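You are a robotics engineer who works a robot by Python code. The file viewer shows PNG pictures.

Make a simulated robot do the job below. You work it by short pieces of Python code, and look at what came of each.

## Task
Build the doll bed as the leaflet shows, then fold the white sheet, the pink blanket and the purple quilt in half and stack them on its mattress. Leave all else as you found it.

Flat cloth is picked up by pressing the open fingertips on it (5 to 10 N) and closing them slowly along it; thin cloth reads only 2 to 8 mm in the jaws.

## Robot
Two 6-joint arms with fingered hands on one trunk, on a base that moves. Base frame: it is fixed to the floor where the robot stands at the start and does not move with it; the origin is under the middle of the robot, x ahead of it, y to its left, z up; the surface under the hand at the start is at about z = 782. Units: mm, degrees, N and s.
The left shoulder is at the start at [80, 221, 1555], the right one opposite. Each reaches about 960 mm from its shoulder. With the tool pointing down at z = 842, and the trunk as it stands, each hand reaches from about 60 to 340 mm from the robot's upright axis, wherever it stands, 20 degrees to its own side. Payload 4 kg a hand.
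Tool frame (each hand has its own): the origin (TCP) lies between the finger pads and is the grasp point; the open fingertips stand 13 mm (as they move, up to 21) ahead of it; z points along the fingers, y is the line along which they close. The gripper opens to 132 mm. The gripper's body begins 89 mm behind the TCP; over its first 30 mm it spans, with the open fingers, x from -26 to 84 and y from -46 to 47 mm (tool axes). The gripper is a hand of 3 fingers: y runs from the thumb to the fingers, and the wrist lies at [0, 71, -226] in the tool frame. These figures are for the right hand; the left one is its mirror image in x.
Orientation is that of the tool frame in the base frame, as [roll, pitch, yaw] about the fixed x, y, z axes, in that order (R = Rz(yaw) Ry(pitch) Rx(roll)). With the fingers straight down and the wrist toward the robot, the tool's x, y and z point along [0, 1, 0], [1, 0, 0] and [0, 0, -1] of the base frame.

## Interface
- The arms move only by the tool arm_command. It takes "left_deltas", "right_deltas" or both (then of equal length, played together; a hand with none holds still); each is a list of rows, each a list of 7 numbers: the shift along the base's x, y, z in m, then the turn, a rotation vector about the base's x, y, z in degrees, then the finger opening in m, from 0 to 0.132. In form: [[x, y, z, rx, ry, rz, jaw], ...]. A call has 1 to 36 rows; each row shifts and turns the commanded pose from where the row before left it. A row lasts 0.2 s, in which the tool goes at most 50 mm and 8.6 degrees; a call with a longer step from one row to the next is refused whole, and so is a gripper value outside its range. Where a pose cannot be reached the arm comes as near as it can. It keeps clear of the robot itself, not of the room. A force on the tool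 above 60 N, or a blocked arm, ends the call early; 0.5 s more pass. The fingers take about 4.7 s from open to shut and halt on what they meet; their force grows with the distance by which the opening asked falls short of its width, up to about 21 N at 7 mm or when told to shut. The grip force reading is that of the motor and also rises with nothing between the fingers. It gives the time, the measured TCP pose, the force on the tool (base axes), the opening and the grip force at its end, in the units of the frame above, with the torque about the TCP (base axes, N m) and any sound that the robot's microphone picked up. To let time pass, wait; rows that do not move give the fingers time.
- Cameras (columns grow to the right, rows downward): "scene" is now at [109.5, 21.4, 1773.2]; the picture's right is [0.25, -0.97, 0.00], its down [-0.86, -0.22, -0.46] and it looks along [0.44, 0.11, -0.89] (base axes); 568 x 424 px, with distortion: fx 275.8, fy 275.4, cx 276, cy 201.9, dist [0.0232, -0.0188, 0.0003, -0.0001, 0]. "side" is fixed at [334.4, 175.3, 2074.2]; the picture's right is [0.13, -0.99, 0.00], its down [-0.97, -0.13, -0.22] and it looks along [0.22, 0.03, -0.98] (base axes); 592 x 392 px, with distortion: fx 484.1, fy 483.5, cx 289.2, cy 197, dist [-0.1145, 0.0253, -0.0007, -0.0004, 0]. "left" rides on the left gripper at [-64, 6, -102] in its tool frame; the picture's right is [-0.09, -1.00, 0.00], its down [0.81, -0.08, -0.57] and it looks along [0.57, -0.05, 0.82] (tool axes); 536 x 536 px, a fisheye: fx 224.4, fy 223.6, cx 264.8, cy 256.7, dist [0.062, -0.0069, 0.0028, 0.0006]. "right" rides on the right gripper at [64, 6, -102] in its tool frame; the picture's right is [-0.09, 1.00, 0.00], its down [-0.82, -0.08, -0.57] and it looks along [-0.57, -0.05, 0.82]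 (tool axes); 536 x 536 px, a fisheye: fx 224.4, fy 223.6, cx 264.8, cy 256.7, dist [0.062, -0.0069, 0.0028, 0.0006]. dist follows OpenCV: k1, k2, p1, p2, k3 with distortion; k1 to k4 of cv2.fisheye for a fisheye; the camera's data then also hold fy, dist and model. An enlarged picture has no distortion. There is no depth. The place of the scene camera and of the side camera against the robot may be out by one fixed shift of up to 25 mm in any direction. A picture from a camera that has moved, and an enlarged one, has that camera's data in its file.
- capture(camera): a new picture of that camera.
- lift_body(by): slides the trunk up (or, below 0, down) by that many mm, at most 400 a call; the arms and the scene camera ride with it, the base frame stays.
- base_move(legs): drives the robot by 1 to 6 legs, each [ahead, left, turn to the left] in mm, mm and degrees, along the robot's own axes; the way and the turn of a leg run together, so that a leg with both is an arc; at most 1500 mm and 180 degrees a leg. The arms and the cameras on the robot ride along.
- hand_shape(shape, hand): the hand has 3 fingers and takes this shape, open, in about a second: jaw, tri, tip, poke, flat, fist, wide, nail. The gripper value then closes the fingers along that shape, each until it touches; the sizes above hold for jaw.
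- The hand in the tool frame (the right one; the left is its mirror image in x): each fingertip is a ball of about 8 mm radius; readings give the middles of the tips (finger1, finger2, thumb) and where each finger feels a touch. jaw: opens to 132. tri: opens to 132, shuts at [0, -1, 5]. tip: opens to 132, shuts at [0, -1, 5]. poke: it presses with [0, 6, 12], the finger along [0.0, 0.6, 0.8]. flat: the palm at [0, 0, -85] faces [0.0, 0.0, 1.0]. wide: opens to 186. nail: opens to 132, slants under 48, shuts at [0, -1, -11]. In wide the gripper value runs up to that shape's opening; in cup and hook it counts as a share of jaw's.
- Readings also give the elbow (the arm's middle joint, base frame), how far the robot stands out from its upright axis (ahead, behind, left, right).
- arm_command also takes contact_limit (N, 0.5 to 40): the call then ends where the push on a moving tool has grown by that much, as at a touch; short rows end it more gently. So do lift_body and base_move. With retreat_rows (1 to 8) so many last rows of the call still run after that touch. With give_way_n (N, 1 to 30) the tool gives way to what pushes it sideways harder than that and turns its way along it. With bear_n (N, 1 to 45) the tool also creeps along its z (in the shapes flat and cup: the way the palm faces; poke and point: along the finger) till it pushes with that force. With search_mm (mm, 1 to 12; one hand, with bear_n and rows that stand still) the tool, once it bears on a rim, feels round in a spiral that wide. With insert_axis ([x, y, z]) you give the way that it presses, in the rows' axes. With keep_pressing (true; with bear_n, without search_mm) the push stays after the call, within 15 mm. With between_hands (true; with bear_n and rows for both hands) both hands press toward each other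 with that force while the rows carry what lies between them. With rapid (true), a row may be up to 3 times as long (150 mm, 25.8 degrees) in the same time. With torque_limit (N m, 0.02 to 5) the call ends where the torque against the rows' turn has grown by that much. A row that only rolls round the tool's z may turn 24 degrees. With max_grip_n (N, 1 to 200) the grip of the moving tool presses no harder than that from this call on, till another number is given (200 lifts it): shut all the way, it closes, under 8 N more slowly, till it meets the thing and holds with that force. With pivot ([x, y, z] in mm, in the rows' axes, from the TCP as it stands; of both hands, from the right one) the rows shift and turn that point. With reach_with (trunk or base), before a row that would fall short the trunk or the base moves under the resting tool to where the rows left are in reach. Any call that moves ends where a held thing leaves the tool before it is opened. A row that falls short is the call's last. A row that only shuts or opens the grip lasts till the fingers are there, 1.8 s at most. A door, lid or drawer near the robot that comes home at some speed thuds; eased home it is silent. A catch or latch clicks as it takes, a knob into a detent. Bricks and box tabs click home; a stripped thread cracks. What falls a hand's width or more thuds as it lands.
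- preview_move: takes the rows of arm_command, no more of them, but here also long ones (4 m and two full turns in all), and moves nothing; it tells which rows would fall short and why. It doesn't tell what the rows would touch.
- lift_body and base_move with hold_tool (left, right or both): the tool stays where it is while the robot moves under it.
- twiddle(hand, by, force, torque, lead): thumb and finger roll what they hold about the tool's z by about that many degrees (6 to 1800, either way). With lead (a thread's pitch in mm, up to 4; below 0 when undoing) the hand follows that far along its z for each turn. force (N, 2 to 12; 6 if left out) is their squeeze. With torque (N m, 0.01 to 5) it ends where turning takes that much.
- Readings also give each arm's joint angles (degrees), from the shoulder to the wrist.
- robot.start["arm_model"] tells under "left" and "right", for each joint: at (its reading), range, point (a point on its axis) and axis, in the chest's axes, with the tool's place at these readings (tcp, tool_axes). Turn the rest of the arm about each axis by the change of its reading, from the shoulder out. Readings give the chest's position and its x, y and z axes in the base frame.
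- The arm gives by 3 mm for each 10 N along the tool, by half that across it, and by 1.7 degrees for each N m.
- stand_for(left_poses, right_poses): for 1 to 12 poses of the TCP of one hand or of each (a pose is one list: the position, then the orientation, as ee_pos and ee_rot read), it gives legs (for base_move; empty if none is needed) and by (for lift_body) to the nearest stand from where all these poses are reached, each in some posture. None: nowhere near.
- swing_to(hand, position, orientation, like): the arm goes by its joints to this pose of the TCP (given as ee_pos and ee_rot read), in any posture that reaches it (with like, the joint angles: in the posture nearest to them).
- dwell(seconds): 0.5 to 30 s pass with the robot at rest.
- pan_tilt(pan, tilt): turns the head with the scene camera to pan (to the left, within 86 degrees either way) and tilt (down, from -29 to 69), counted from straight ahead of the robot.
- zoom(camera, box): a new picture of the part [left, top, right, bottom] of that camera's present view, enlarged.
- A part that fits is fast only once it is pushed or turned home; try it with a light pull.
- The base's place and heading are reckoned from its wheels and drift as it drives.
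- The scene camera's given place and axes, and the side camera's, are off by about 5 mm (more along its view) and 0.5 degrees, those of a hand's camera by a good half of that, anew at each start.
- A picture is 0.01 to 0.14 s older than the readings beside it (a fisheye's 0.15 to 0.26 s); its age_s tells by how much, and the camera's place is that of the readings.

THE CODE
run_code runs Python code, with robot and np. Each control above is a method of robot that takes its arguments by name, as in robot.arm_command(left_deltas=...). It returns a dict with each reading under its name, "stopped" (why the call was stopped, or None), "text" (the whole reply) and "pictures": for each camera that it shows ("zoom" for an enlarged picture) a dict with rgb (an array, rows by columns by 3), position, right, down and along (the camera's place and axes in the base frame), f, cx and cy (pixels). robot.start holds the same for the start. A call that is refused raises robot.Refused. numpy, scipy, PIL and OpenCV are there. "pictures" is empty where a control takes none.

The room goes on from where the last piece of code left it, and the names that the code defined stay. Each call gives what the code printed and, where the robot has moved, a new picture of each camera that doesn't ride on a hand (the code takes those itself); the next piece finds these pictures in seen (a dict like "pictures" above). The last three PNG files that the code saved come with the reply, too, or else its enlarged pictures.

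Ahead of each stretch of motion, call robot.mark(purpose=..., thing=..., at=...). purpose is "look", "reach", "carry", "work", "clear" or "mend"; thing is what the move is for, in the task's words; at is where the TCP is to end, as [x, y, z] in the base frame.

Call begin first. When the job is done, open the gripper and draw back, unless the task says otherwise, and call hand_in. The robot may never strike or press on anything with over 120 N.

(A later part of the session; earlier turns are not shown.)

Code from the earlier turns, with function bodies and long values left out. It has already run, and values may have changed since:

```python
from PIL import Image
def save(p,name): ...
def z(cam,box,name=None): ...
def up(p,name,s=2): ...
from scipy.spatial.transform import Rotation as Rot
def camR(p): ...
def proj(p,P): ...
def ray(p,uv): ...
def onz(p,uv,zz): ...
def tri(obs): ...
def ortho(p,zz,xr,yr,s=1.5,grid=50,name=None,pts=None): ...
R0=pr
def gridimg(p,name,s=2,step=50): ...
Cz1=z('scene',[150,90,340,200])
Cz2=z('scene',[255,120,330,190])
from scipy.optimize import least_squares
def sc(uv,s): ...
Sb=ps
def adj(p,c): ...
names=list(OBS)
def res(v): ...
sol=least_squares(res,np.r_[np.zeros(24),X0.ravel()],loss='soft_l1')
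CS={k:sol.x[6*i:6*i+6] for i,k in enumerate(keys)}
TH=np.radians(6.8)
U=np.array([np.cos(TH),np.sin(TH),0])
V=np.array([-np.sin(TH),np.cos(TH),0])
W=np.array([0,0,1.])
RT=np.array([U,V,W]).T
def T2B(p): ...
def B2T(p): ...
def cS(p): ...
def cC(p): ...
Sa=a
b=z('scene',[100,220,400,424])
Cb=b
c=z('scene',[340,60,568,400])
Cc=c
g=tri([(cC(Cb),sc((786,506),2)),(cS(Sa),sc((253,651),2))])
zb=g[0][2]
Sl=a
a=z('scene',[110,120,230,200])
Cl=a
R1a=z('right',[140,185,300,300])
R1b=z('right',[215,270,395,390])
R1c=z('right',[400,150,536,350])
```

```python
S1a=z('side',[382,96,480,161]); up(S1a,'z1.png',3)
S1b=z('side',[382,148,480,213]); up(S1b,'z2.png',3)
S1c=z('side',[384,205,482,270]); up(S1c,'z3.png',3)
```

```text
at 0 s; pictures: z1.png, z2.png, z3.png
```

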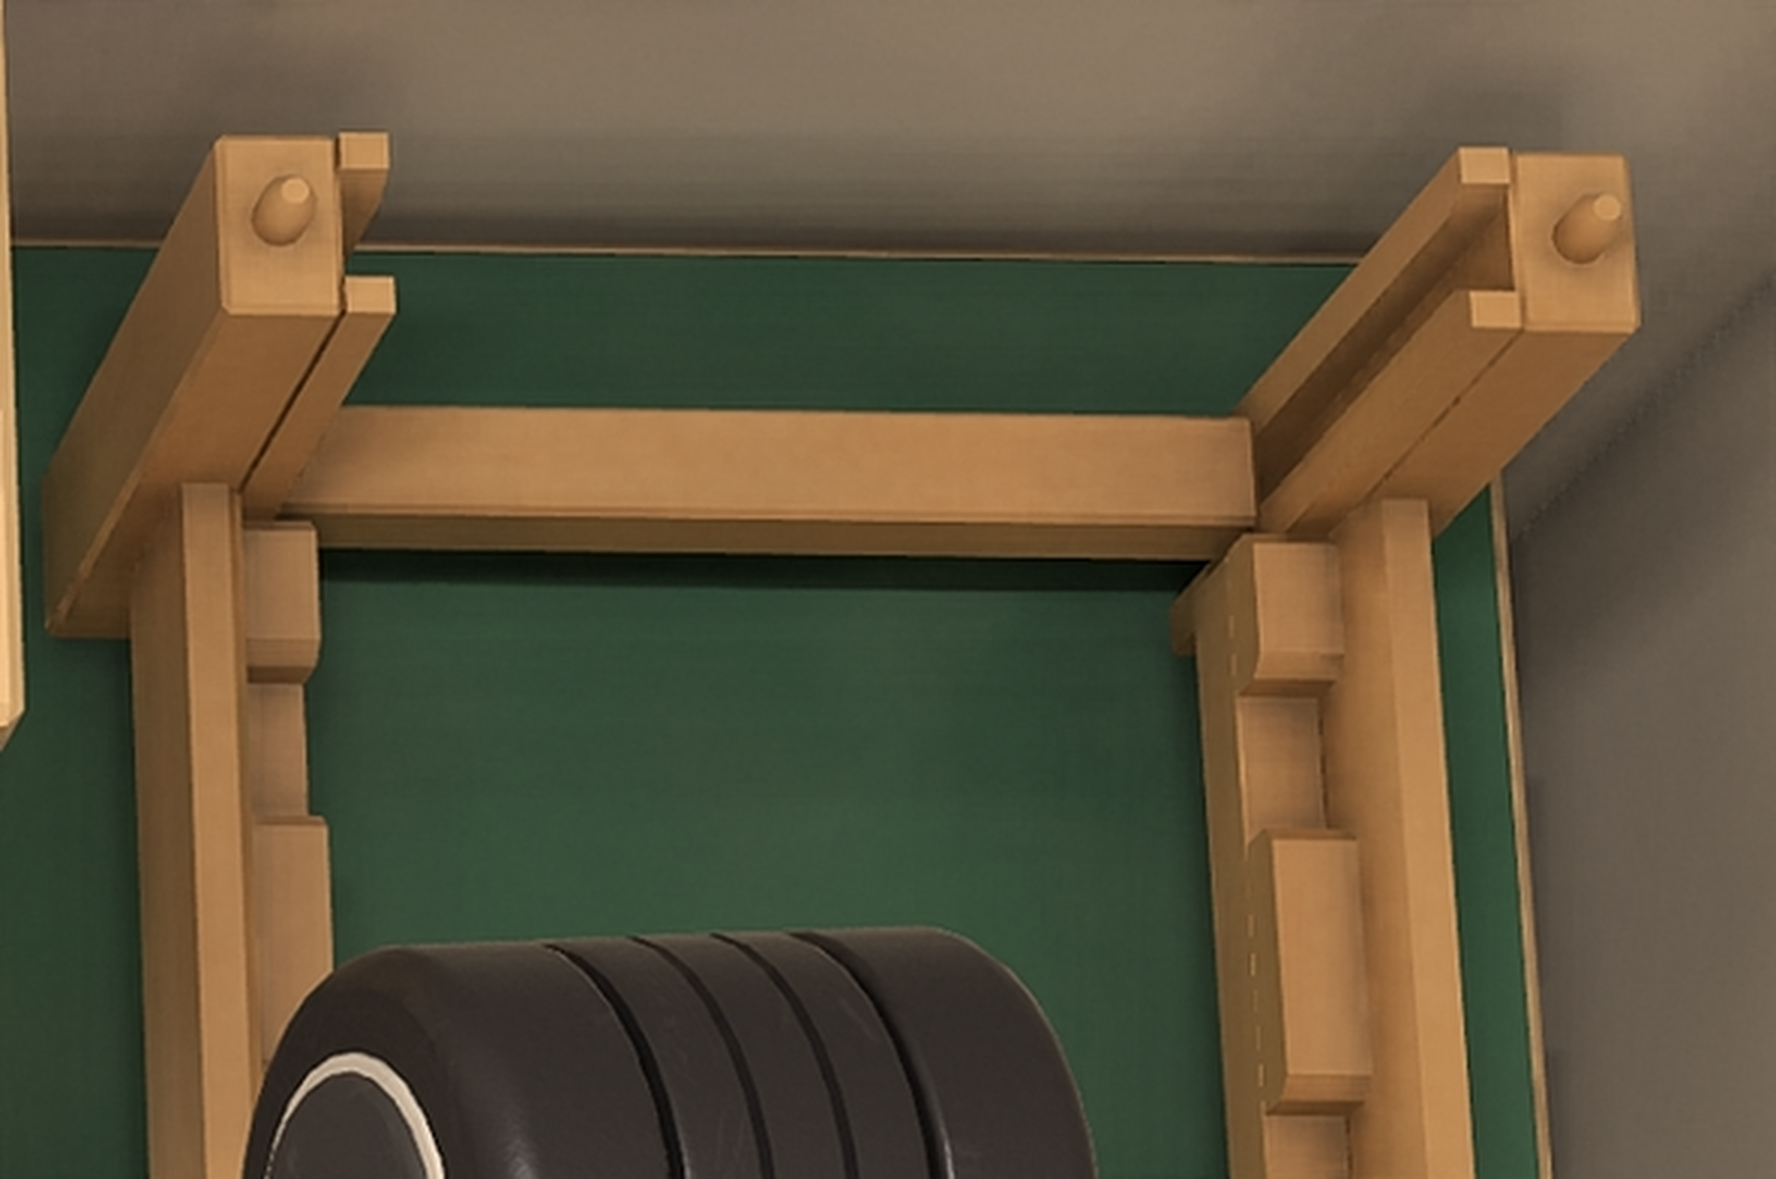

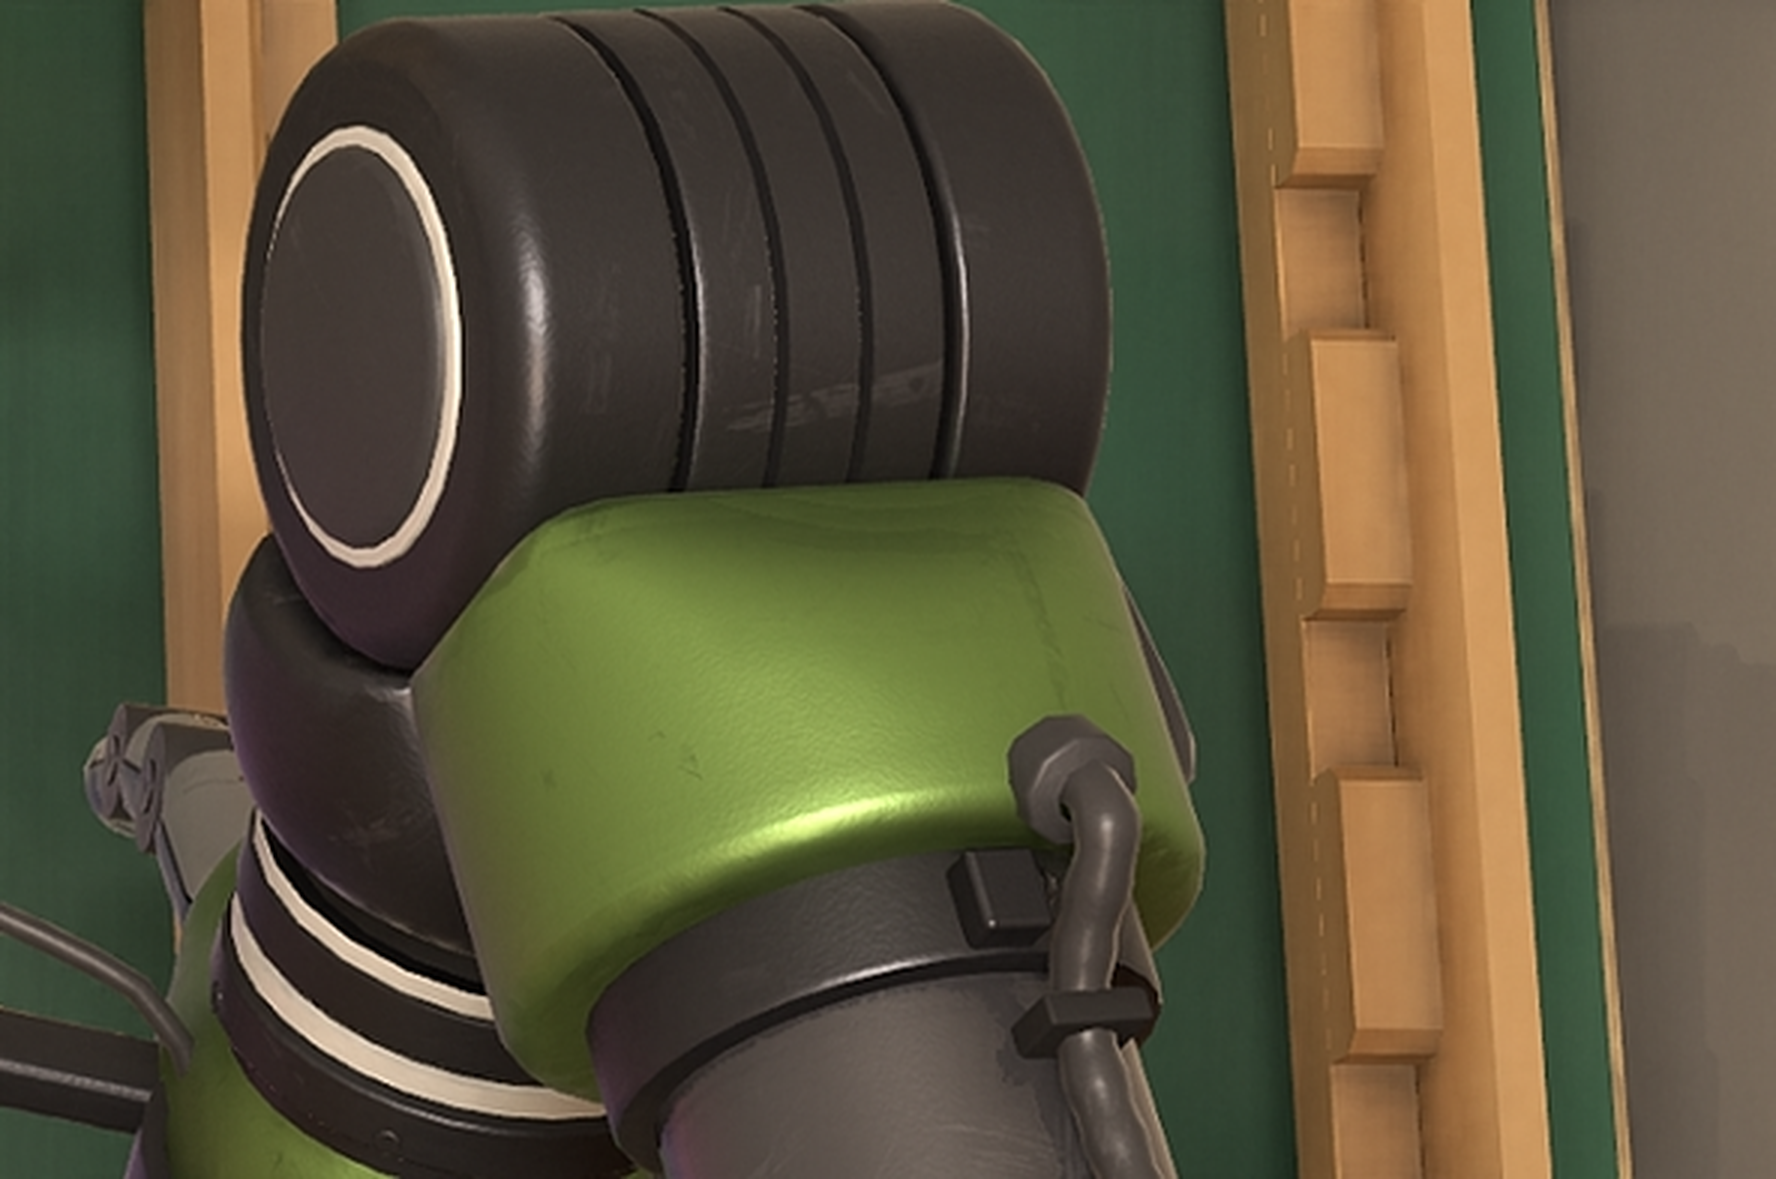

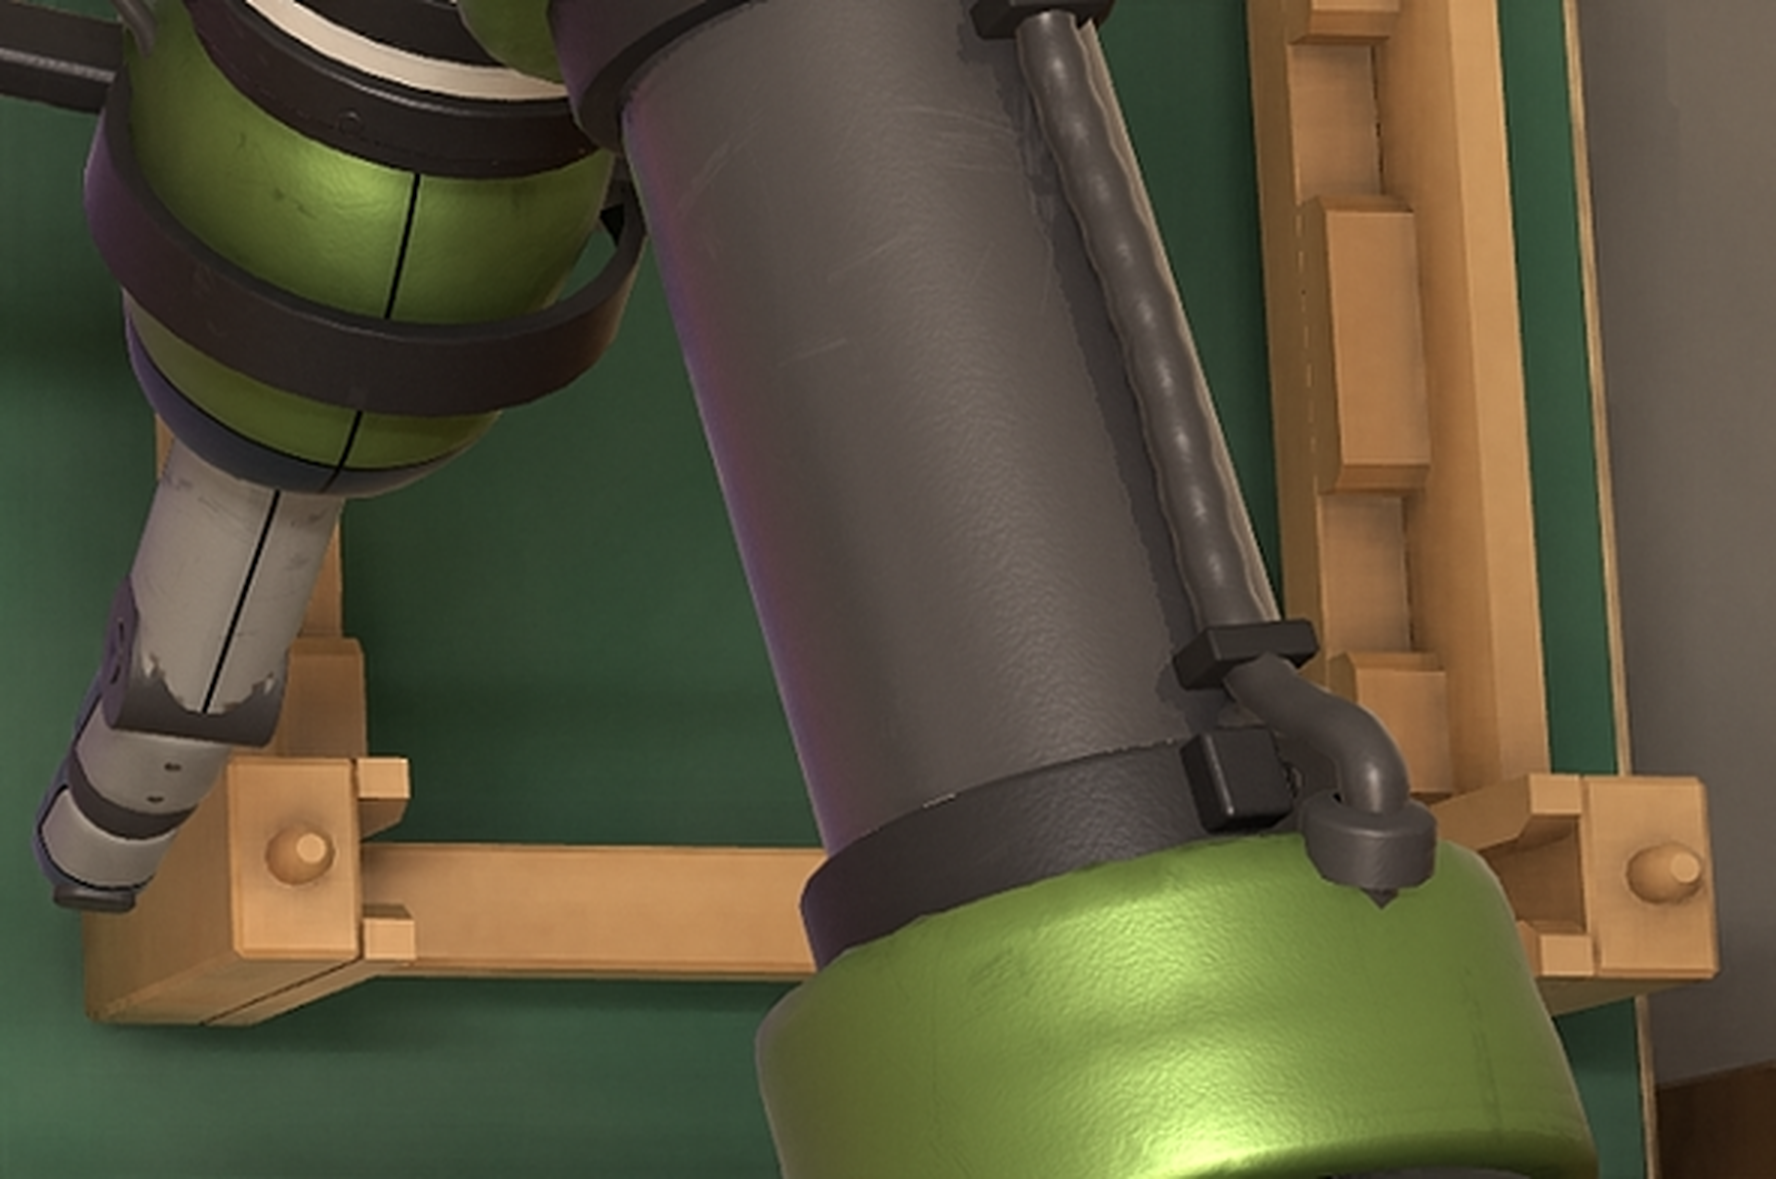

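```python
PN=['u0','v0','yaw','zt','Lp','Wp','Hf','Hh','hp','pa','Wc','Wo','Wr','Wro','Hr','Hl','Hb','Wl','pitch','nt','nb','Hc','ca','Le']
P0=dict(u0=665,v0=-249,yaw=0,zt=782,Lp=186.5,Wp=96,Hf=103,Hh=133,hp=15,pa=15,Wc=80,Wo=105,Wr=86,Wro=93,Hr=62,Hl=34,Hb=44,Wl=72,pitch=64,nt=15,nb=12,Hc=40,ca=9,Le=170)
def bedpt(P,expr):
    a,b,h=eval(expr,{},P); t=np.radians(P['yaw'])
    return T2B([P['u0']+a*np.cos(t)-b*np.sin(t),P['v0']+a*np.sin(t)+b*np.cos(t),P['zt']+h])
BO=[]
def add(k,p,s,lst):
    for e,uv in lst: BO.append((k,p,e,np.array(sc(uv,s))))
add('S',S1a,3,[('Lp,Wp,Hh+hp',(295,189)),('Lp,-Wp,Hh+hp',(1607,208)),('Lp+pa,Wc,Hh',(387,132)),('Lp-pa,Wc,Hh',(395,311)),('Lp+pa,-Wc,Hh',(1459,147)),('Lp-pa,-Wc,Hh',(1473,327)),
 ('Lp-pa,Wro,Hr',(183,484)),('Lp-pa,Wr,Hr',(229,485)),('Lp-pa,-Wr,Hr',(1382,500)),('Lp-pa,-Wro,Hr',(1427,501)),
 ('2*pitch+nt,-Wl,Hb',(1258,654)),('2*pitch+nt,-Wr,Hb',(1343,656)),('2*pitch+nt,Wl,Hb',(320,640)),('2*pitch-nt,-Wl,Hb',(1272,839)),('pitch+nt,-Wl,Hb',(1286,1074)),('2*pitch-nt,Wl,Hb',(328,825)),
 ('Lp-ca,-Wc,Hc',(1255,524)),('Lp+ca,-Wc,Hc',(1250,419)),('Lp-pa,Wo,0',(48,636)),('2*pitch+nb,-Wl,Hl',(1236,697))])
add('S',S1b,3,[('pitch+nt,-Wl,Hb',(1297,147)),('pitch-nt,-Wl,Hb',(1310,339)),('nt,-Wl,Hb',(1325,583)),('-nt,-Wl,Hb',(1338,780)),('-pitch+nt,-Wl,Hb',(1354,1030)),('pitch+nb,-Wl,Hl',(1277,188)),('nb,-Wl,Hl',(1305,620)),('-pitch+nb,-Wl,Hl',(1333,1064))])
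add('S',S1c,3,[('-pitch-nt,-Wl,Hb',(1324,210)),('-2*pitch+nt,-Wl,Hb',(1340,464)),('-2*pitch-nt,-Wl,Hb',(1357,670)),('-2*pitch+nb,-Wl,Hl',(1319,493)),('-2*pitch-nt,Wl,Hb',(362,654)),
 ('-Lp,Wp,Hf+hp',(311,847)),('-Lp,-Wp,Hf+hp',(1683,866)),('-Lp+pa,Wc,Hf',(407,758)),('-Lp-pa,Wc,Hf',(415,959)),('-Lp+pa,-Wc,Hf',(1528,774)),('-Lp-pa,-Wc,Hf',(1543,976)),('-Lp-pa,Wo,0',(88,1021))])
add('R',R1a,2,[('-Lp,Wp,Hf+hp',(326,705)),('-Lp-pa,Wc,Hf',(308,765)),('-Lp+pa,Wc,Hf',(496,733)),('-Lp+pa,Wro,Hr',(513,493)),('-Lp+pa,Wr,Hr',(526,535)),('-2*pitch-nt,Wl,Hb',(690,557)),('-2*pitch+nt,Wl,Hb',(866,523)),('-Lp-pa,Wo,0',(436,316)),('-Lp+pa,Wo,0',(567,289))])
add('R',R1b,2,[('-Lp,-Wp,Hf+hp',(175,735)),('-Lp-pa,-Wc,Hf',(106,663)),('-Lp+pa,-Wc,Hf',(214,653)),('-2*pitch-nt,-Wl,Hb',(292,460)),('-2*pitch+nt,-Wl,Hb',(397,447)),('-pitch-nt,-Wl,Hb',(534,428)),('-pitch+nt,-Wl,Hb',(645,412)),('-nt,-Wl,Hb',(794,393)),
 ('-2*pitch-nb,-Wl,Hl',(299,427)),('-2*pitch+nb,-Wl,Hl',(384,415)),('-pitch-nb,-Wl,Hl',(540,395)),('-pitch+nb,-Wl,Hl',(627,382)),('-nb,-Wl,Hl',(793,360)),('nb,-Wl,Hl',(882,347)),
 ('-Lp+pa,-Wr,Hr',(232,541)),('-Lp+pa,-Wro,Hr',(238,554)),('-Lp-ca,-Wc,Hc',(150,457)),('-Lp+ca,-Wc,Hc',(206,449)),('-Lp+pa,-Wc,0',(228,337))])
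add('R',R1c,2,[('Lp,-Wp,Hh+hp',(947,673))])
def res2(v):
    P=dict(zip(PN,v[:len(PN)])); cs={'S':v[-12:-6],'R':v[-6:]}; r=[]
    for k,p,e,uv in BO: r+=list((proj(adj(p,cs[k]),bedpt(P,e))-uv)/0.6)
    r+=list((cs['S']-CS['S'])/[5,5,5,.2,.2,.2])+list(cs['R']/[2,2,2,.25,.25,.25])+[(P['zt']-782)/1,P['Le']-170]
    return np.array(r)
s2=least_squares(res2,np.r_[[P0[k] for k in PN],CS['S'],np.zeros(6)],loss='soft_l1')
PB=dict(zip(PN,s2.x)); print({k:round(float(v),2) for k,v in PB.items()}); print(s2.x[-12:].round(2))
rr=res2(s2.x)[:2*len(BO)].reshape(-1,2)*.6
print(np.sqrt((rr**2).mean()),[(BO[i][0],BO[i][2],rr[i].round(1).tolist()) for i in range(len(BO)) if np.abs(rr[i]).max()>1])
csR=s2.x[-6:]; csS=s2.x[-12:-6]
Ra=adj(R1a,csR)
for zz in (789,790,791,792):
    print(zz,[B2T(onz(Ra,sc(uv,2),zz)).round(1).tolist() for uv in [(31,148),(146,116),(502,824),(418,839)]])
print(B2T(onz(Ra,sc((168,103),2),782.5)),B2T(onz(Ra,sc((509,800),2),782.5)))
```

```text
{'u0': 665.66, 'v0': -249.71, 'yaw': 0.09, 'zt': 782.27, 'Lp': 187.34, 'Wp': 95.58, 'Hf': 104.77, 'Hh': 135.3, 'hp': 10.86, 'pa': 14.12, 'Wc': 78.96, 'Wo': 103.78, 'Wr': 88.79, 'Wro': 96.21, 'Hr': 67.31, 'Hl': 45.05, 'Hb': 55.77, 'Wl': 72.93, 'pitch': 68.5, 'nt': 15.16, 'nb': 12.08, 'Hc': 43.02, 'ca': 8.75, 'Le': 170.0}
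[ -4.13 -16.21   1.14  -0.03  -0.03   0.06   0.47  -0.17  -1.4    0.09
   0.06  -0.09]
0.7589989662011146 [('S', 'Lp-pa,-Wr,Hr', [-1.2, -0.2]), ('S', '2*pitch+nt,-Wr,Hb', [6.1, -0.4]), ('S', 'Lp-ca,-Wc,Hc', [1.7, 0.0]), ('S', 'Lp+ca,-Wc,Hc', [1.1, 0.2]), ('R', '-Lp+pa,Wro,Hr', [-1.8, 0.5]), ('R', '-Lp-pa,Wo,0', [-2.7, 1.3]), ('R', '-pitch+nt,-Wl,Hb', [1.5, 0.2]), ('R', '-nb,-Wl,Hl', [-1.1, -0.1]), ('R', '-Lp+pa,-Wr,Hr', [-1.3, -0.8]), ('R', '-Lp+pa,-Wro,Hr', [-1.2, 0.1])]
789 [[410.2, -99.6, 789.0], [432.7, -99.0, 789.0], [433.9, -269.2, 789.0], [411.9, -269.6, 789.0]]
790 [[410.8, -99.5, 790.0], [433.3, -98.8, 790.0], [434.4, -268.3, 790.0], [412.5, -268.7, 790.0]]
791 [[411.5, -99.3, 791.0], [433.8, -98.7, 791.0], [435.0, -267.5, 791.0], [413.1, -267.9, 791.0]]
792 [[412.1, -99.2, 792.0], [434.4, -98.5, 792.0], [435.5, -266.7, 792.0], [413.8, -267.1, 792.0]]
[434.10971502 -98.64654021 782.5       ] [ 434.91889349 -267.38576003  782.5       ]
at 0 s; pictures: none, as the robot has not moved
```

```python
AM=robot.start['arm_model']
def rot(a,deg):
    a=np.asarray(a,float); a=a/np.linalg.norm(a); t=np.radians(deg); K=np.array([[0,-a[2],a[1]],[a[2],0,-a[0]],[-a[1],a[0],0]])
    return np.eye(3)+np.sin(t)*K+(1-np.cos(t))*K@K
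def ortho3(M):
    u,s,vt=np.linalg.svd(M); return u@vt
class Arm:
    def __init__(s,h):
        m=AM[h]; s.h=h; idx=[0,1,3,4,5,6]
        q0=np.array(m['at'])[idx]; s.rng=np.array(m['range'])[idx]
        pts=np.array(m['point'],float)[idx]; ax=np.array(m['axis'],float)[idx]; ax/=np.linalg.norm(ax,axis=1)[:,None]
        s.p,s.a,s.t,s.R=pts,ax,np.array(m['tcp'],float),ortho3(np.array(m['tool_axes'],float).T)
        P,A,t,R=s.fk(-q0); s.p,s.a,s.t,s.R=P,A,t,R     # zero configuration
        s.wt=s.R.T@(s.p[4]-s.t)
    def fk(s,q):
        Rm=np.eye(3); tr=np.zeros(3); P=[];A=[]
        for i in range(6):
            P.append(Rm@s.p[i]+tr); A.append(Rm@s.a[i])
            Ri=rot(s.a[i],q[i]); tr=tr+Rm@(s.p[i]-Ri@s.p[i]); Rm=Rm@Ri
        return np.array(P),np.array(A),Rm@s.t+tr,Rm@s.R
    def ik(s,t,R):
        w=t+R@s.wt; sh=s.p[1]; d=w-sh; a1=s.a[0]; a2=s.a[1]
        def ang(a,u,v):
            u=u-a*(a@u); v=v-a*(a@v); return np.degrees(np.arctan2(a@np.cross(u,v),u@v))
        fwd=np.cross(a2,[0,0,-1.]); 
        if fwd[0]<0: fwd=-fwd
        q1=ang(a1,fwd,d); d0=rot(a1,-q1)@d
        e=s.p[2]-sh; f=s.p[4]-s.p[2]; e=e-a2*(a2@e); f=f-a2*(a2@f); L1=np.linalg.norm(e); L2=np.linalg.norm(f); D=np.linalg.norm(d)
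        c=(D*D-L1*L1-L2*L2)/(2*L1*L2)
        if abs(c)>1: return []
        q3=np.degrees(np.arccos(c))-ang(s.a[2],e,f)
        q2=ang(a2,e+rot(s.a[2],q3)@f,d0)
        Rw=(rot(a1,q1)@rot(a2,q2)@rot(s.a[2],q3)).T@R@s.R.T
        a4,a5,a6=s.a[3:]; tgt=Rw@a6; sg=np.sign(a4@a6); b=np.degrees(np.arccos(np.clip(sg*a4@tgt,-1,1))); out=[]
        for q5 in (-b,b):
            q4=ang(a4,rot(a5,q5)@a6,tgt); R6=(rot(a4,q4)@rot(a5,q5)).T@Rw; q6=ang(a6,a5,R6@a5)
            out.append(np.array([q1,q2,q3,q4,q5,q6]))
        return out
    def margin(s,q): return float(np.min(np.minimum(q-s.rng[:,0],s.rng[:,1]-q)))
ARM={h:Arm(h) for h in ('left','right')}
for h in ARM:
    m=AM[h]; print(ARM[h].ik(np.array(m['tcp']),ortho3(np.array(m['tool_axes']).T)),ARM[h].wt.round(1)); print(ARM[h].p.round(1),ARM[h].a.round(3))
# finger joints in tool frame from the right camera
Rt=Rot.from_euler('xyz',robot.start['right_ee_rot'],degrees=True).as_matrix(); tt=np.array(robot.start['right_ee_pos'])
def on_tool_x(p,uv,xx,tt,Rt):
    o=Rt.T@(p['position']-tt); d=Rt.T@ray(p,uv); return o+d*(xx-o[0])/d[0]
for n,uv,xx in [('f tip',(786,426),12),('f dist',(822,441),21),('f mid',(857,519),23),('t tip',(283,503),0),('t mid',(228,603),12),('f base',(785,820),23),('t base',(300,835),12)]:
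    print(n,on_tool_x(R0,sc(uv,2),xx,tt,Rt).round(1))
print(proj(R0,[tt+Rt@np.array(q) for q in robot.start['right_fingertips']])*2)
```

```text
[array([  40.81721743,   33.94335253,   44.43326339,  -26.28810644,
       -108.68093787,  -42.51583804]), array([ 40.81721743,  33.94335253,  44.43326339, 153.71870038,
       108.68093787, 137.48808327])] [   0.    70.7 -225.6]
[[ 7.500e+01  2.184e+02  1.043e+02]
 [ 7.530e+01  2.186e+02  7.000e-01]
 [ 1.145e+02  2.191e+02 -3.742e+02]
 [ 7.680e+01  2.192e+02 -4.837e+02]
 [ 7.750e+01  2.196e+02 -7.162e+02]
 [ 7.780e+01  2.196e+02 -7.863e+02]] [[-0.003 -0.001  1.   ]
 [ 0.    -1.    -0.001]
 [ 0.    -1.    -0.001]
 [-0.003 -0.001  1.   ]
 [-0.    -1.    -0.001]
 [-0.003 -0.001  1.   ]]
[array([ -15.90328255,   35.33191244,   42.00801181,   11.25543035,
       -115.66918226,   17.23285188]), array([ -15.90328255,   35.33191244,   42.00801181, -168.74992104,
        115.66918226, -162.77228713])] [   0.    70.7 -225.6]
[[  75.  -223.2  103.7]
 [  75.3 -223.1   -0. ]
 [ 114.4 -222.5 -374.8]
 [  76.8 -222.4 -484.4]
 [  77.4 -222.1 -716.9]
 [  77.6 -222.  -786.9]] [[ 0.003  0.001 -1.   ]
 [ 0.    -1.    -0.001]
 [ 0.    -1.    -0.001]
 [ 0.003  0.001 -1.   ]
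 [ 0.    -1.    -0.001]
 [ 0.003  0.001 -1.   ]]
f tip [12.  74.1  6.6]
f dist [ 21.   67.5 -20.7]
f mid [ 23.   55.1 -52.2]
t tip [  0.  -79.4   5.8]
t mid [ 12.  -59.3 -50.7]
f base [ 23.   23.9 -93.3]
t base [ 12.  -26.9 -90.9]
[[788.37119084 428.4856879 ]
 [771.31385672 499.60650904]
 [291.34795742 502.87009815]]
at 0 s; pictures: none, as the robot has not moved
```

```python
Cs=adj(Cz1,CS['C'])
def tz(p,uv,s,zz): return B2T(onz(p,sc(uv,s),zz)).round(1)
print('slatE',[tz(Cs,uv,3,791.5) for uv in [(585,851),(631,853),(695,578),(654,576)]])
print('slatD',[tz(Cs,uv,3,791.5) for uv in [(668,845),(712,851),(815,580),(777,574)]])
print('slatC',[tz(Cs,uv,3,791.5) for uv in [(947,921),(995,923),(1010,634),(966,634)]])
C2=adj(Cz2,CS['C'])
print('k3',tz(C2,(718,494),2,810),'k4',tz(C2,(891,370),2,810), 'ball dia',np.linalg.norm(tz(C2,(679,494),2,810)-tz(C2,(758,494),2,810)), 'stem',np.linalg.norm(tz(C2,(685,548),2,785)-tz(C2,(739,548),2,785)))
print('blue',tz(C2,(340,540),2,870),tz(C2,(368,542),2,870),tz(C2,(401,147),2,870),tz(C2,(428,149),2,870))
print('yel',tz(C2,(517,614),2,837),tz(C2,(546,616),2,837),tz(C2,(568,224),2,837),tz(C2,(595,225),2,837))
print('rack',[tz(C2,uv,2,788) for uv in [(306,629),(588,657),(621,365),(353,340)]])
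Ss=adj(Sl,CS['S']); Cm=adj(Cl,CS['C'])
print('matt',[tz(Ss,uv,3,797) for uv in [(610,128),(583,418),(1246,428)]],[tz(Cm,uv,2,797) for uv in [(297,162),(181,432),(910,500),(984,221)]])
print('pillow',[B2T(tri([(Ss,sc(a,3)),(Cm,sc(b,2))])[0]).round(1) for a,b in [((604,160),(277,172)),((587,362),(200,352)),((652,366),(268,362)),((668,163),(335,176))]])
print('matt corner',B2T(tri([(Ss,sc((1246,428),3)),(Cm,sc((910,500),2))])[0]))
print('slatA',[tz(adj(Sb,CS['S']),uv,3,791.5) for uv in [(637,731),(685,731),(676,394),(630,394)]])
```

```text
slatE [array([728.5, 341.2, 791.5]), array([730.1, 319.2, 791.5]), array([897.6, 323.3, 791.5]), array([896.4, 344.2, 791.5])]
slatD [array([736.8, 302.7, 791.5]), array([736. , 281.2, 791.5]), array([903.8, 262.7, 791.5]), array([905.3, 282.5, 791.5])]
slatC [array([711. , 163.8, 791.5]), array([712.7, 141.3, 791.5]), array([881.9, 159.5, 791.5]), array([879.2, 181.4, 791.5])]
k3 [805.8 -34.7 810. ] k4 [868.  -92.4 810. ] ball dia 27.92024355194632 stem 19.349418595916514
blue [728.4  89.4 870. ] [728.8  80.1 870. ] [897.2  89.9 870. ] [897.5  80.3 870. ]
yel [728.6  29.6 837. ] [729.   19.8 837. ] [897.9  29.1 837. ] [898.6  19.4 837. ]
rack [array([745.7, 104.9, 788. ]), array([746.3,   4.6, 788. ]), array([875.4,   4.8, 788. ]), array([874.7, 104.8, 788. ])]
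matt [array([880.4, 720.6, 797. ]), array([723. , 716.9, 797. ]), array([722.7, 379.6, 797. ])] [array([881. , 720.6, 797. ]), array([721.4, 718. , 797. ]), array([726. , 379.3, 797. ]), array([886.1, 382.7, 797. ])]
pillow [array([852. , 708.2, 824.3]), array([742.6, 701.5, 830.8]), array([740.8, 668.9, 831.2]), array([846.6, 672.7, 833.3])]
matt corner [721.0242837  377.25501626 804.2264638 ]
slatA [array([ 584.5, -104.4,  791.5]), array([ 584.9, -127.5,  791.5]), array([ 754.2, -127.6,  791.5]), array([ 753.8, -104.9,  791.5])]
at 0 s; pictures: none, as the robot has not moved
```

```python
# everything below in the table frame (u,v,z)
def ori(yaw,ty=0,tx=0):
    # tool y points along azimuth yaw (0=away,90=left); ty: lean about tool y, tx: about tool x
    y=np.array([np.cos(np.radians(yaw)),np.sin(np.radians(yaw)),0]); zz=np.array([0,0,-1.]); x=np.cross(y,zz)
    R=np.array([x,y,zz]).T
    return R@rot([0,1,0],ty)@rot([1,0,0],tx)
def lean(yaw,az,deg):
    # hand leans (its wrist goes) toward azimuth az by deg
    d=np.array([np.cos(np.radians(az)),np.sin(np.radians(az)),0]); return rot(np.cross([0,0,1.],d),deg)@ori(yaw)
BU,BV=665.7,-249.7
def box(u0,u1,v0,v1,z0,z1): return np.array([[u0,v0,z0],[u1,v1,z1]],float)
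OB={'shelf':box(693,920,-71,432,1122,1138),'leaf':box(715,920,-35,440,1138,1750),'back':box(914,2000,-2000,2000,0,3000),
'rwall':box(-900,2000,-900,-428,0,3000),'rdoor':box(-900,470,-900,-397,0,3000),'lwall':box(-900,2000,772,1500,0,3000),'ldoor':box(-900,380,752,1500,0,3000),
'table':box(390,914,-385,750,740,782),
'pNL':box(464,493,-171,-146,782,898),'pNR':box(464,493,-354,-329,782,898),'pFL':box(839,868,-171,-146,782,929),'pFR':box(839,868,-354,-329,782,929),
'railL':box(490,840,-162,-153.5,808,850),'railR':box(490,840,-346,-338,808,850),'blue':box(728,898,80,90,782,886),'yel':box(728,898,19.5,29.5,782,853)}
def hand_sph(h,gap):
    sx=1 if h=='right' else -1; S=[]
    for yy in (-24,0,24):
        for zz in (-108,-128): S.append([0,yy,zz,27 if yy==0 else 23])
    S+= [[sx*66,6,-104,20],[sx*42,6,-112,10]]
    wt=np.array([0,70.7,-225.6]); fa=np.array([0,-.639,.769])
    for d in (35,70,100): S.append([*(wt+fa*d),38])
    t=gap/2+8; mid=np.interp(t,[8,19,74],[32,37,57]); dis=np.interp(t,[8,19,74],[14,23,68]); zm=np.interp(t,[8,74],[-43,-51])
    for xx,sg in ((12,1),(-12,1),(0,-1)):
        S+=[[xx,sg*t,4.5,8],[xx,sg*(t+dis)/2,-8,8.5],[xx,sg*dis,-21,9],[xx,sg*(dis+mid)/2,(zm-21)/2,10],[xx,sg*mid,zm,11.5],[xx,sg*(mid+27)/2,(zm-92)/2,12]]
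    return np.array(S,float)
def chest_of(st):  # st=(u,v,heading in table frame,shoulder z)
    Rc=rot([0,0,1],st[2]); return np.array([st[0],st[1],st[3]])+Rc@np.array([7,1.5,0]),Rc@ortho3(np.array(robot.start['chest axes']).T)
def solve(h,ch,t,R,near=None):
    c,Rc=ch; A=ARM[h]; qs=A.ik(Rc.T@(np.asarray(t,float)-c),Rc.T@R)
    if not qs: return None
    if near is None: return qs[0]
    return min(qs,key=lambda q:np.abs(q-near).sum())
def arm_sph(h,ch,q):
    c,Rc=ch; P,A,t,R=ARM[h].fk(q); P=P@Rc.T+c; A=A@Rc.T; S=[]
    for f in (0,.3,.6): S.append([*(P[1]+(P[2]-P[1])*f),60 if f==0 else 50])
    S.append([*(P[1]+(P[2]-P[1])*.8),52])
    for d in (-25,25): S.append([*(P[2]+A[2]*d),56])
    for f,r in ((-.25,52),(0,52),(.2,42),(.4,40),(.6,42),(.78,48)): S.append([*(P[3]+(P[4]-P[3])*f),r])
    for d in (-16,16): S.append([*(P[4]+A[4]*d),42])
    return np.array(S)
def spheres(h,ch,q,t,R,gap):
    H=hand_sph(h,gap); H[:,:3]=H[:,:3]@R.T+t
    return arm_sph(h,ch,q),H
def clear(S,skip=()):
    best=(1e9,None)
    for n,b in OB.items():
        if n in skip: continue
        d=np.maximum(b[0]-S[:,:3],S[:,:3]-b[1]); dist=np.linalg.norm(np.maximum(d,0),axis=1)+np.minimum(d.max(1),0)-S[:,3]
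        i=dist.argmin()
        if dist[i]<best[0]: best=(round(float(dist[i]),1),n+str(i))
    return best
def evalp(h,ch,t,R,gap=35,skip=('table',),near=None):
    q=solve(h,ch,t,R,near)
    if q is None: return None
    a,H=spheres(h,ch,q,np.asarray(t,float),R,gap)
    return q,ARM[h].margin(q),clear(a),clear(H,skip)
KP={'sB':((423,-215,796),ori(-180)),'n1':((528.7,-282,841),ori(-180)),'n5':((802.7,-250,841),ori(-180)),'n5up':((802.7,-250,900),ori(-180)),
'sA':((725,-96,796),ori(-90)),'sC':((790,161,808),ori(-84)),'sD':((800,284,808),ori(-96)),'sE':((795,331,808),ori(-90)),
'blue':((785,85,880),lean(-90,180,40)),'blueIn':((853,-222,1010),lean(-180,90,40)),'blueDn':((853,-222,905),lean(-180,90,40)),'yelIn':((478,-222,880),lean(-180,90,40)),
'k1':((712,227,825),lean(-90,180,30)),'k2':((796,221,825),lean(-90,180,30)),'k4':((868,-92,810),lean(-90,180,40)),
'FR':((853,-345,945),lean(-150,120,30)),'NR':((478,-345,915),lean(-150,120,30)),'NL':((478,-154,915),lean(-150,120,30))}
for st in [(170,130,0,1330),(190,150,0,1300),(190,150,0,1380),(170,100,-6.8,1330),(190,180,-6.8,1330)]:
    print(st); ch=chest_of(st)
    for n,(t,R) in KP.items():
        e=evalp('right',ch,t,R)
        print('  ',n,None if e is None else (e[0].round(0).tolist(),round(e[1]),e[2],e[3]))
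```

```text
(170, 130, 0, 1330)
   sB ([51.0, -35.0, 135.0, 31.0, -74.0, 127.0], 12, (128.2, 'pNL12'), (24.5, 'pNL0'))
   n1 ([43.0, -13.0, 128.0, 26.0, -84.0, 142.0], 19, (60.4, 'rdoor13'), (23.5, 'pNR15'))
   n5 ([18.0, 21.0, 88.0, 12.0, -71.0, 162.0], 10, (23.7, 'pNL6'), (27.1, 'pFR6'))
   n5up ([18.0, 23.0, 94.0, 12.0, -79.0, 164.0], 8, (41.5, 'pNL6'), (60.4, 'back27'))
   sA ([9.0, 16.0, 88.0, 41.0, -106.0, 92.0], 9, (11.5, 'pNL6'), (6.6, 'railL15'))
   sC ([-18.0, 32.0, 65.0, 39.0, -87.0, 104.0], 28, (36.3, 'shelf12'), (19.1, 'blue21'))
   sD ([-29.0, 42.0, 47.0, 35.0, -67.0, 118.0], 45, (37.3, 'shelf12'), (29.0, 'back6'))
   sE ([-33.0, 51.0, 31.0, 37.0, -63.0, 111.0], 29, (28.9, 'shelf9'), (33.0, 'back6'))
   blue ([-15.0, 5.0, 107.0, 32.0, -68.0, 90.0], 40, (43.5, 'shelf12'), (12.5, 'blue11'))
   blueIn ([-2.0, 31.0, 93.0, -31.0, -78.0, 160.0], 12, (-33.8, 'shelf10'), (-4.4, 'shelf8'))
   blueDn ([-2.0, 25.0, 83.0, -34.0, -66.0, 169.0], 3, (-1.4, 'shelf13'), (10.1, 'back27'))
   yelIn ([-5.0, -35.0, 140.0, -37.0, -65.0, 174.0], -2, (133.8, 'pNL12'), (18.3, 'pNL21'))
   k1 ([-36.0, 8.0, 98.0, 20.0, -61.0, 112.0], 49, (93.8, 'shelf13'), (90.1, 'blue15'))
   k2 ([-29.0, 18.0, 84.0, 25.0, -60.0, 104.0], 55, (54.6, 'shelf12'), (80.1, 'blue15'))
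   k4 ([9.0, 15.0, 83.0, 48.0, -72.0, 61.0], 43, (6.2, 'pNL7'), (3.1, 'pFL15'))
   FR ([22.0, 26.0, 92.0, 16.0, -73.0, 119.0], 42, (53.7, 'pNL6'), (5.6, 'pFR17'))
   NR ([60.0, -20.0, 141.0, 40.0, -91.0, 91.0], 6, (61.7, 'rdoor13'), (6.1, 'pNR17'))
   NL ([0.0, -43.0, 153.0, -1.0, -62.0, 139.0], -6, (197.6, 'pNL13'), (6.1, 'pNL17'))
(190, 150, 0, 1300)
   sB ([61.0, -34.0, 139.0, 34.0, -84.0, 122.0], 8, (126.7, 'pNL11'), (24.5, 'pNL0'))
   n1 ([49.0, -11.0, 131.0, 29.0, -91.0, 140.0], 16, (60.8, 'rdoor13'), (23.5, 'pNR15'))
   n5 ([21.0, 20.0, 94.0, 14.0, -76.0, 160.0], 12, (-2.1, 'pNL6'), (27.1, 'pFR6'))
   n5up ([21.0, 24.0, 99.0, 14.0, -85.0, 162.0], 10, (18.8, 'pNL6'), (60.4, 'back27'))
   sA ([12.0, 14.0, 95.0, 43.0, -112.0, 94.0], 3, (-5.8, 'pNL6'), (6.6, 'railL15'))
   sC ([-17.0, 28.0, 76.0, 39.0, -94.0, 108.0], 21, (36.5, 'shelf12'), (19.1, 'blue21'))
   sD ([-29.0, 36.0, 63.0, 33.0, -76.0, 123.0], 39, (37.7, 'shelf12'), (29.0, 'back6'))
   sE ([-32.0, 41.0, 54.0, 34.0, -74.0, 119.0], 41, (37.3, 'shelf12'), (33.0, 'back6'))
   blue ([-13.0, 3.0, 115.0, 32.0, -74.0, 92.0], 32, (43.9, 'shelf12'), (12.5, 'blue11'))
   blueIn ([1.0, 30.0, 99.0, -29.0, -83.0, 155.0], 17, (-36.7, 'shelf10'), (-4.4, 'shelf8'))
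   blueDn ([1.0, 23.0, 91.0, -31.0, -70.0, 163.0], 9, (-0.4, 'shelf13'), (10.1, 'back27'))
   yelIn ([2.0, -38.0, 146.0, -31.0, -64.0, 165.0], 1, (134.8, 'pNL12'), (18.3, 'pNL21'))
   k1 ([-35.0, 4.0, 107.0, 20.0, -67.0, 114.0], 40, (79.5, 'table6'), (90.1, 'blue15'))
   k2 ([-28.0, 15.0, 94.0, 25.0, -67.0, 106.0], 48, (55.0, 'shelf12'), (80.1, 'blue15'))
   k4 ([11.0, 12.0, 91.0, 48.0, -78.0, 64.0], 37, (-8.6, 'pNL7'), (3.1, 'pFL15'))
   FR ([25.0, 27.0, 97.0, 18.0, -78.0, 118.0], 37, (29.6, 'pNL4'), (5.6, 'pFR17'))
   NR ([67.0, -15.0, 144.0, 44.0, -100.0, 91.0], 3, (61.6, 'rdoor13'), (6.1, 'pNR17'))
   NL ([13.0, -45.0, 159.0, 10.0, -66.0, 126.0], -12, (196.4, 'pNL13'), (6.1, 'pNL17'))
(190, 150, 0, 1380)
   sB ([61.0, -34.0, 126.0, 36.0, -73.0, 114.0], 21, (128.9, 'pNL12'), (24.5, 'pNL0'))
   n1 ([49.0, -15.0, 121.0, 29.0, -79.0, 133.0], 26, (62.1, 'rdoor13'), (23.5, 'pNR15'))
   n5 ([21.0, 18.0, 84.0, 15.0, -64.0, 157.0], 15, (57.9, 'pNL6'), (27.1, 'pFR6'))
   n5up ([21.0, 19.0, 92.0, 14.0, -73.0, 159.0], 13, (71.9, 'pNL6'), (60.4, 'back27'))
   sA ([12.0, 13.0, 84.0, 40.0, -102.0, 85.0], 13, (50.2, 'pNL7'), (6.6, 'railL15'))
   sC ([-17.0, 28.0, 64.0, 39.0, -84.0, 99.0], 31, (36.2, 'shelf12'), (19.1, 'blue21'))
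   sD ([-29.0, 37.0, 47.0, 36.0, -64.0, 115.0], 45, (35.4, 'shelf11'), (29.0, 'back6'))
   sE ([-32.0, 45.0, 33.0, 39.0, -60.0, 108.0], 31, (20.3, 'shelf9'), (33.0, 'back6'))
   blue ([-13.0, -0.0, 105.0, 35.0, -63.0, 84.0], 42, (41.7, 'shelf12'), (12.5, 'blue11'))
   blueIn ([1.0, 25.0, 94.0, -31.0, -73.0, 161.0], 11, (-36.7, 'shelf10'), (-4.4, 'shelf8'))
   blueDn ([1.0, 21.0, 82.0, -34.0, -59.0, 170.0], 2, (-1.8, 'shelf13'), (10.1, 'back27'))
   yelIn ([2.0, -39.0, 134.0, -36.0, -52.0, 174.0], -2, (133.8, 'pNL12'), (18.3, 'pNL21'))
   k1 ([-35.0, 3.0, 96.0, 22.0, -55.0, 108.0], 51, (94.8, 'shelf13'), (90.1, 'blue15'))
   k2 ([-28.0, 13.0, 83.0, 28.0, -55.0, 100.0], 60, (53.7, 'shelf12'), (80.1, 'blue15'))
   k4 ([11.0, 12.0, 77.0, 51.0, -69.0, 53.0], 46, (38.7, 'pNL7'), (3.1, 'pFL15'))
   FR ([25.0, 22.0, 90.0, 19.0, -67.0, 114.0], 48, (81.7, 'pNL6'), (5.6, 'pFR17'))
   NR ([67.0, -22.0, 134.0, 43.0, -88.0, 80.0], 13, (64.1, 'rdoor13'), (6.1, 'pNR17'))
   NL ([13.0, -48.0, 146.0, 12.0, -51.0, 123.0], 1, (196.1, 'pNL13'), (6.1, 'pNL17'))
(170, 100, -6.8, 1330)
   sB ([27.0, -36.0, 135.0, 23.0, -66.0, 143.0], 12, (127.2, 'rdoor13'), (24.5, 'pNL0'))
   n1 ([26.0, -13.0, 128.0, 21.0, -81.0, 150.0], 19, (59.2, 'rdoor13'), (23.5, 'pNR15'))
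   n5 ([7.0, 23.0, 84.0, 9.0, -68.0, 166.0], 6, (31.2, 'pNL6'), (27.1, 'pFR6'))
   n5up ([7.0, 26.0, 90.0, 9.0, -77.0, 168.0], 4, (49.2, 'pNL6'), (60.4, 'back27'))
   sA ([-3.0, 19.0, 83.0, 41.0, -102.0, 95.0], 13, (15.5, 'pNL6'), (6.6, 'railL15'))
   sC ([-28.0, 40.0, 51.0, 39.0, -81.0, 102.0], 34, (36.3, 'shelf12'), (19.1, 'blue21'))
   sD None
   sE None
   blue ([-26.0, 10.0, 100.0, 30.0, -65.0, 93.0], 47, (44.2, 'shelf12'), (12.5, 'blue11'))
   blueIn ([-12.0, 35.0, 86.0, -34.0, -77.0, 164.0], 8, (-28.4, 'shelf10'), (-4.4, 'shelf8'))
   blueDn ([-12.0, 30.0, 76.0, -37.0, -65.0, 174.0], -2, (-2.4, 'shelf13'), (10.1, 'back27'))
   yelIn ([-23.0, -29.0, 137.0, -43.0, -74.0, -180.0], -8, (133.2, 'pNL12'), (18.3, 'pNL21'))
   k1 ([-44.0, 14.0, 89.0, 19.0, -59.0, 113.0], 56, (93.5, 'shelf13'), (90.1, 'blue15'))
   k2 ([-38.0, 25.0, 74.0, 25.0, -56.0, 104.0], 59, (54.7, 'shelf12'), (80.1, 'blue15'))
   k4 ([-3.0, 18.0, 77.0, 47.0, -67.0, 64.0], 48, (9.6, 'pNL7'), (3.1, 'pFL15'))
   FR ([10.0, 28.0, 89.0, 13.0, -70.0, 123.0], 45, (63.7, 'pNL6'), (5.6, 'pFR17'))
   NR ([42.0, -23.0, 143.0, 34.0, -84.0, 98.0], 4, (60.2, 'rdoor13'), (6.1, 'pNR17'))
   NL ([-23.0, -35.0, 150.0, -13.0, -68.0, 154.0], -3, (136.4, 'rdoor5'), (6.1, 'pNL17'))
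(190, 180, -6.8, 1330)
   sB ([50.0, -28.0, 131.0, 33.0, -80.0, 124.0], 16, (128.3, 'pNL12'), (24.5, 'pNL0'))
   n1 ([41.0, -7.0, 123.0, 28.0, -87.0, 138.0], 24, (61.1, 'rdoor13'), (23.5, 'pNR15'))
   n5 ([16.0, 24.0, 83.0, 15.0, -70.0, 157.0], 15, (32.1, 'pNL6'), (27.1, 'pFR6'))
   n5up ([16.0, 27.0, 89.0, 14.0, -78.0, 159.0], 13, (49.7, 'pNL6'), (60.4, 'back27'))
   sA ([7.0, 18.0, 85.0, 41.0, -108.0, 88.0], 7, (26.1, 'pNL6'), (6.6, 'railL15'))
   sC ([-21.0, 31.0, 66.0, 40.0, -90.0, 101.0], 25, (36.2, 'shelf12'), (19.1, 'blue21'))
   sD ([-33.0, 39.0, 53.0, 35.0, -72.0, 116.0], 43, (37.1, 'shelf12'), (29.0, 'back6'))
   sE ([-36.0, 45.0, 42.0, 37.0, -69.0, 111.0], 40, (36.8, 'shelf12'), (33.0, 'back6'))
   blue ([-16.0, 5.0, 107.0, 36.0, -71.0, 85.0], 40, (42.2, 'shelf12'), (12.5, 'blue11'))
   blueIn ([-4.0, 32.0, 91.0, -28.0, -76.0, 157.0], 15, (-39.9, 'shelf10'), (-4.4, 'shelf8'))
   blueDn ([-4.0, 26.0, 81.0, -31.0, -63.0, 165.0], 7, (-0.8, 'shelf13'), (10.1, 'back27'))
   yelIn ([3.0, -34.0, 139.0, -27.0, -58.0, 160.0], 8, (135.4, 'pNL12'), (18.3, 'pNL21'))
   k1 ([-37.0, 5.0, 101.0, 24.0, -64.0, 107.0], 46, (95.1, 'shelf13'), (90.1, 'blue15'))
   k2 ([-31.0, 16.0, 87.0, 28.0, -63.0, 100.0], 52, (53.7, 'shelf12'), (80.1, 'blue15'))
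   k4 ([7.0, 17.0, 79.0, 50.0, -75.0, 57.0], 40, (17.7, 'pNL7'), (3.1, 'pFL15'))
   FR ([19.0, 30.0, 87.0, 19.0, -72.0, 115.0], 43, (62.2, 'pNL6'), (5.6, 'pFR17'))
   NR ([57.0, -13.0, 136.0, 42.0, -94.0, 90.0], 11, (61.9, 'rdoor13'), (6.1, 'pNR17'))
   NL ([13.0, -39.0, 152.0, 16.0, -66.0, 119.0], -5, (195.7, 'pNL13'), (6.1, 'pNL17'))
at 0 s; pictures: none, as the robot has not moved
```

```python
a=z('scene',[150,235,260,300]); 
im=np.clip(a['rgb'].astype(float)*2.0,0,255).astype('uint8'); Image.fromarray(im).resize((1136,842)).save('z1.png'); Cu=a
a=z('scene',[250,245,360,310]); 
im=np.clip(a['rgb'].astype(float)*2.0,0,255).astype('uint8'); Image.fromarray(im).resize((1136,842)).save('z2.png'); Cu2=a
def onu(p,uv,uu):
    o=B2T(p['position']); d=B2T(ray(p,uv)); return o+d*(uu-o[0])/d[0]
for uv in [(270,150),(490,178),(400,172),(680,198)]: print(onu(cC(Cb),sc(uv,2),473).round(0))
print(robot.stand_for(right_poses=[[*T2B([795,331,808]),180,0,6.8]]))
```

```text
[473. 597. 391.]
[473. 291. 388.]
[473. 422. 361.]
[473.  31. 406.]
{'stopped': None, 'text': 'legs: [[75.0, 225.0, 0.0], [0.0, 0.0, 30.0]]\nby: -500.0', 'legs': [[75.0, 225.0, 0.0], [0.0, 0.0, 30.0]], 'by': -500.0, 'pictures': {}}
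at 0 s; pictures: scene, side, z1.png, z2.png
```

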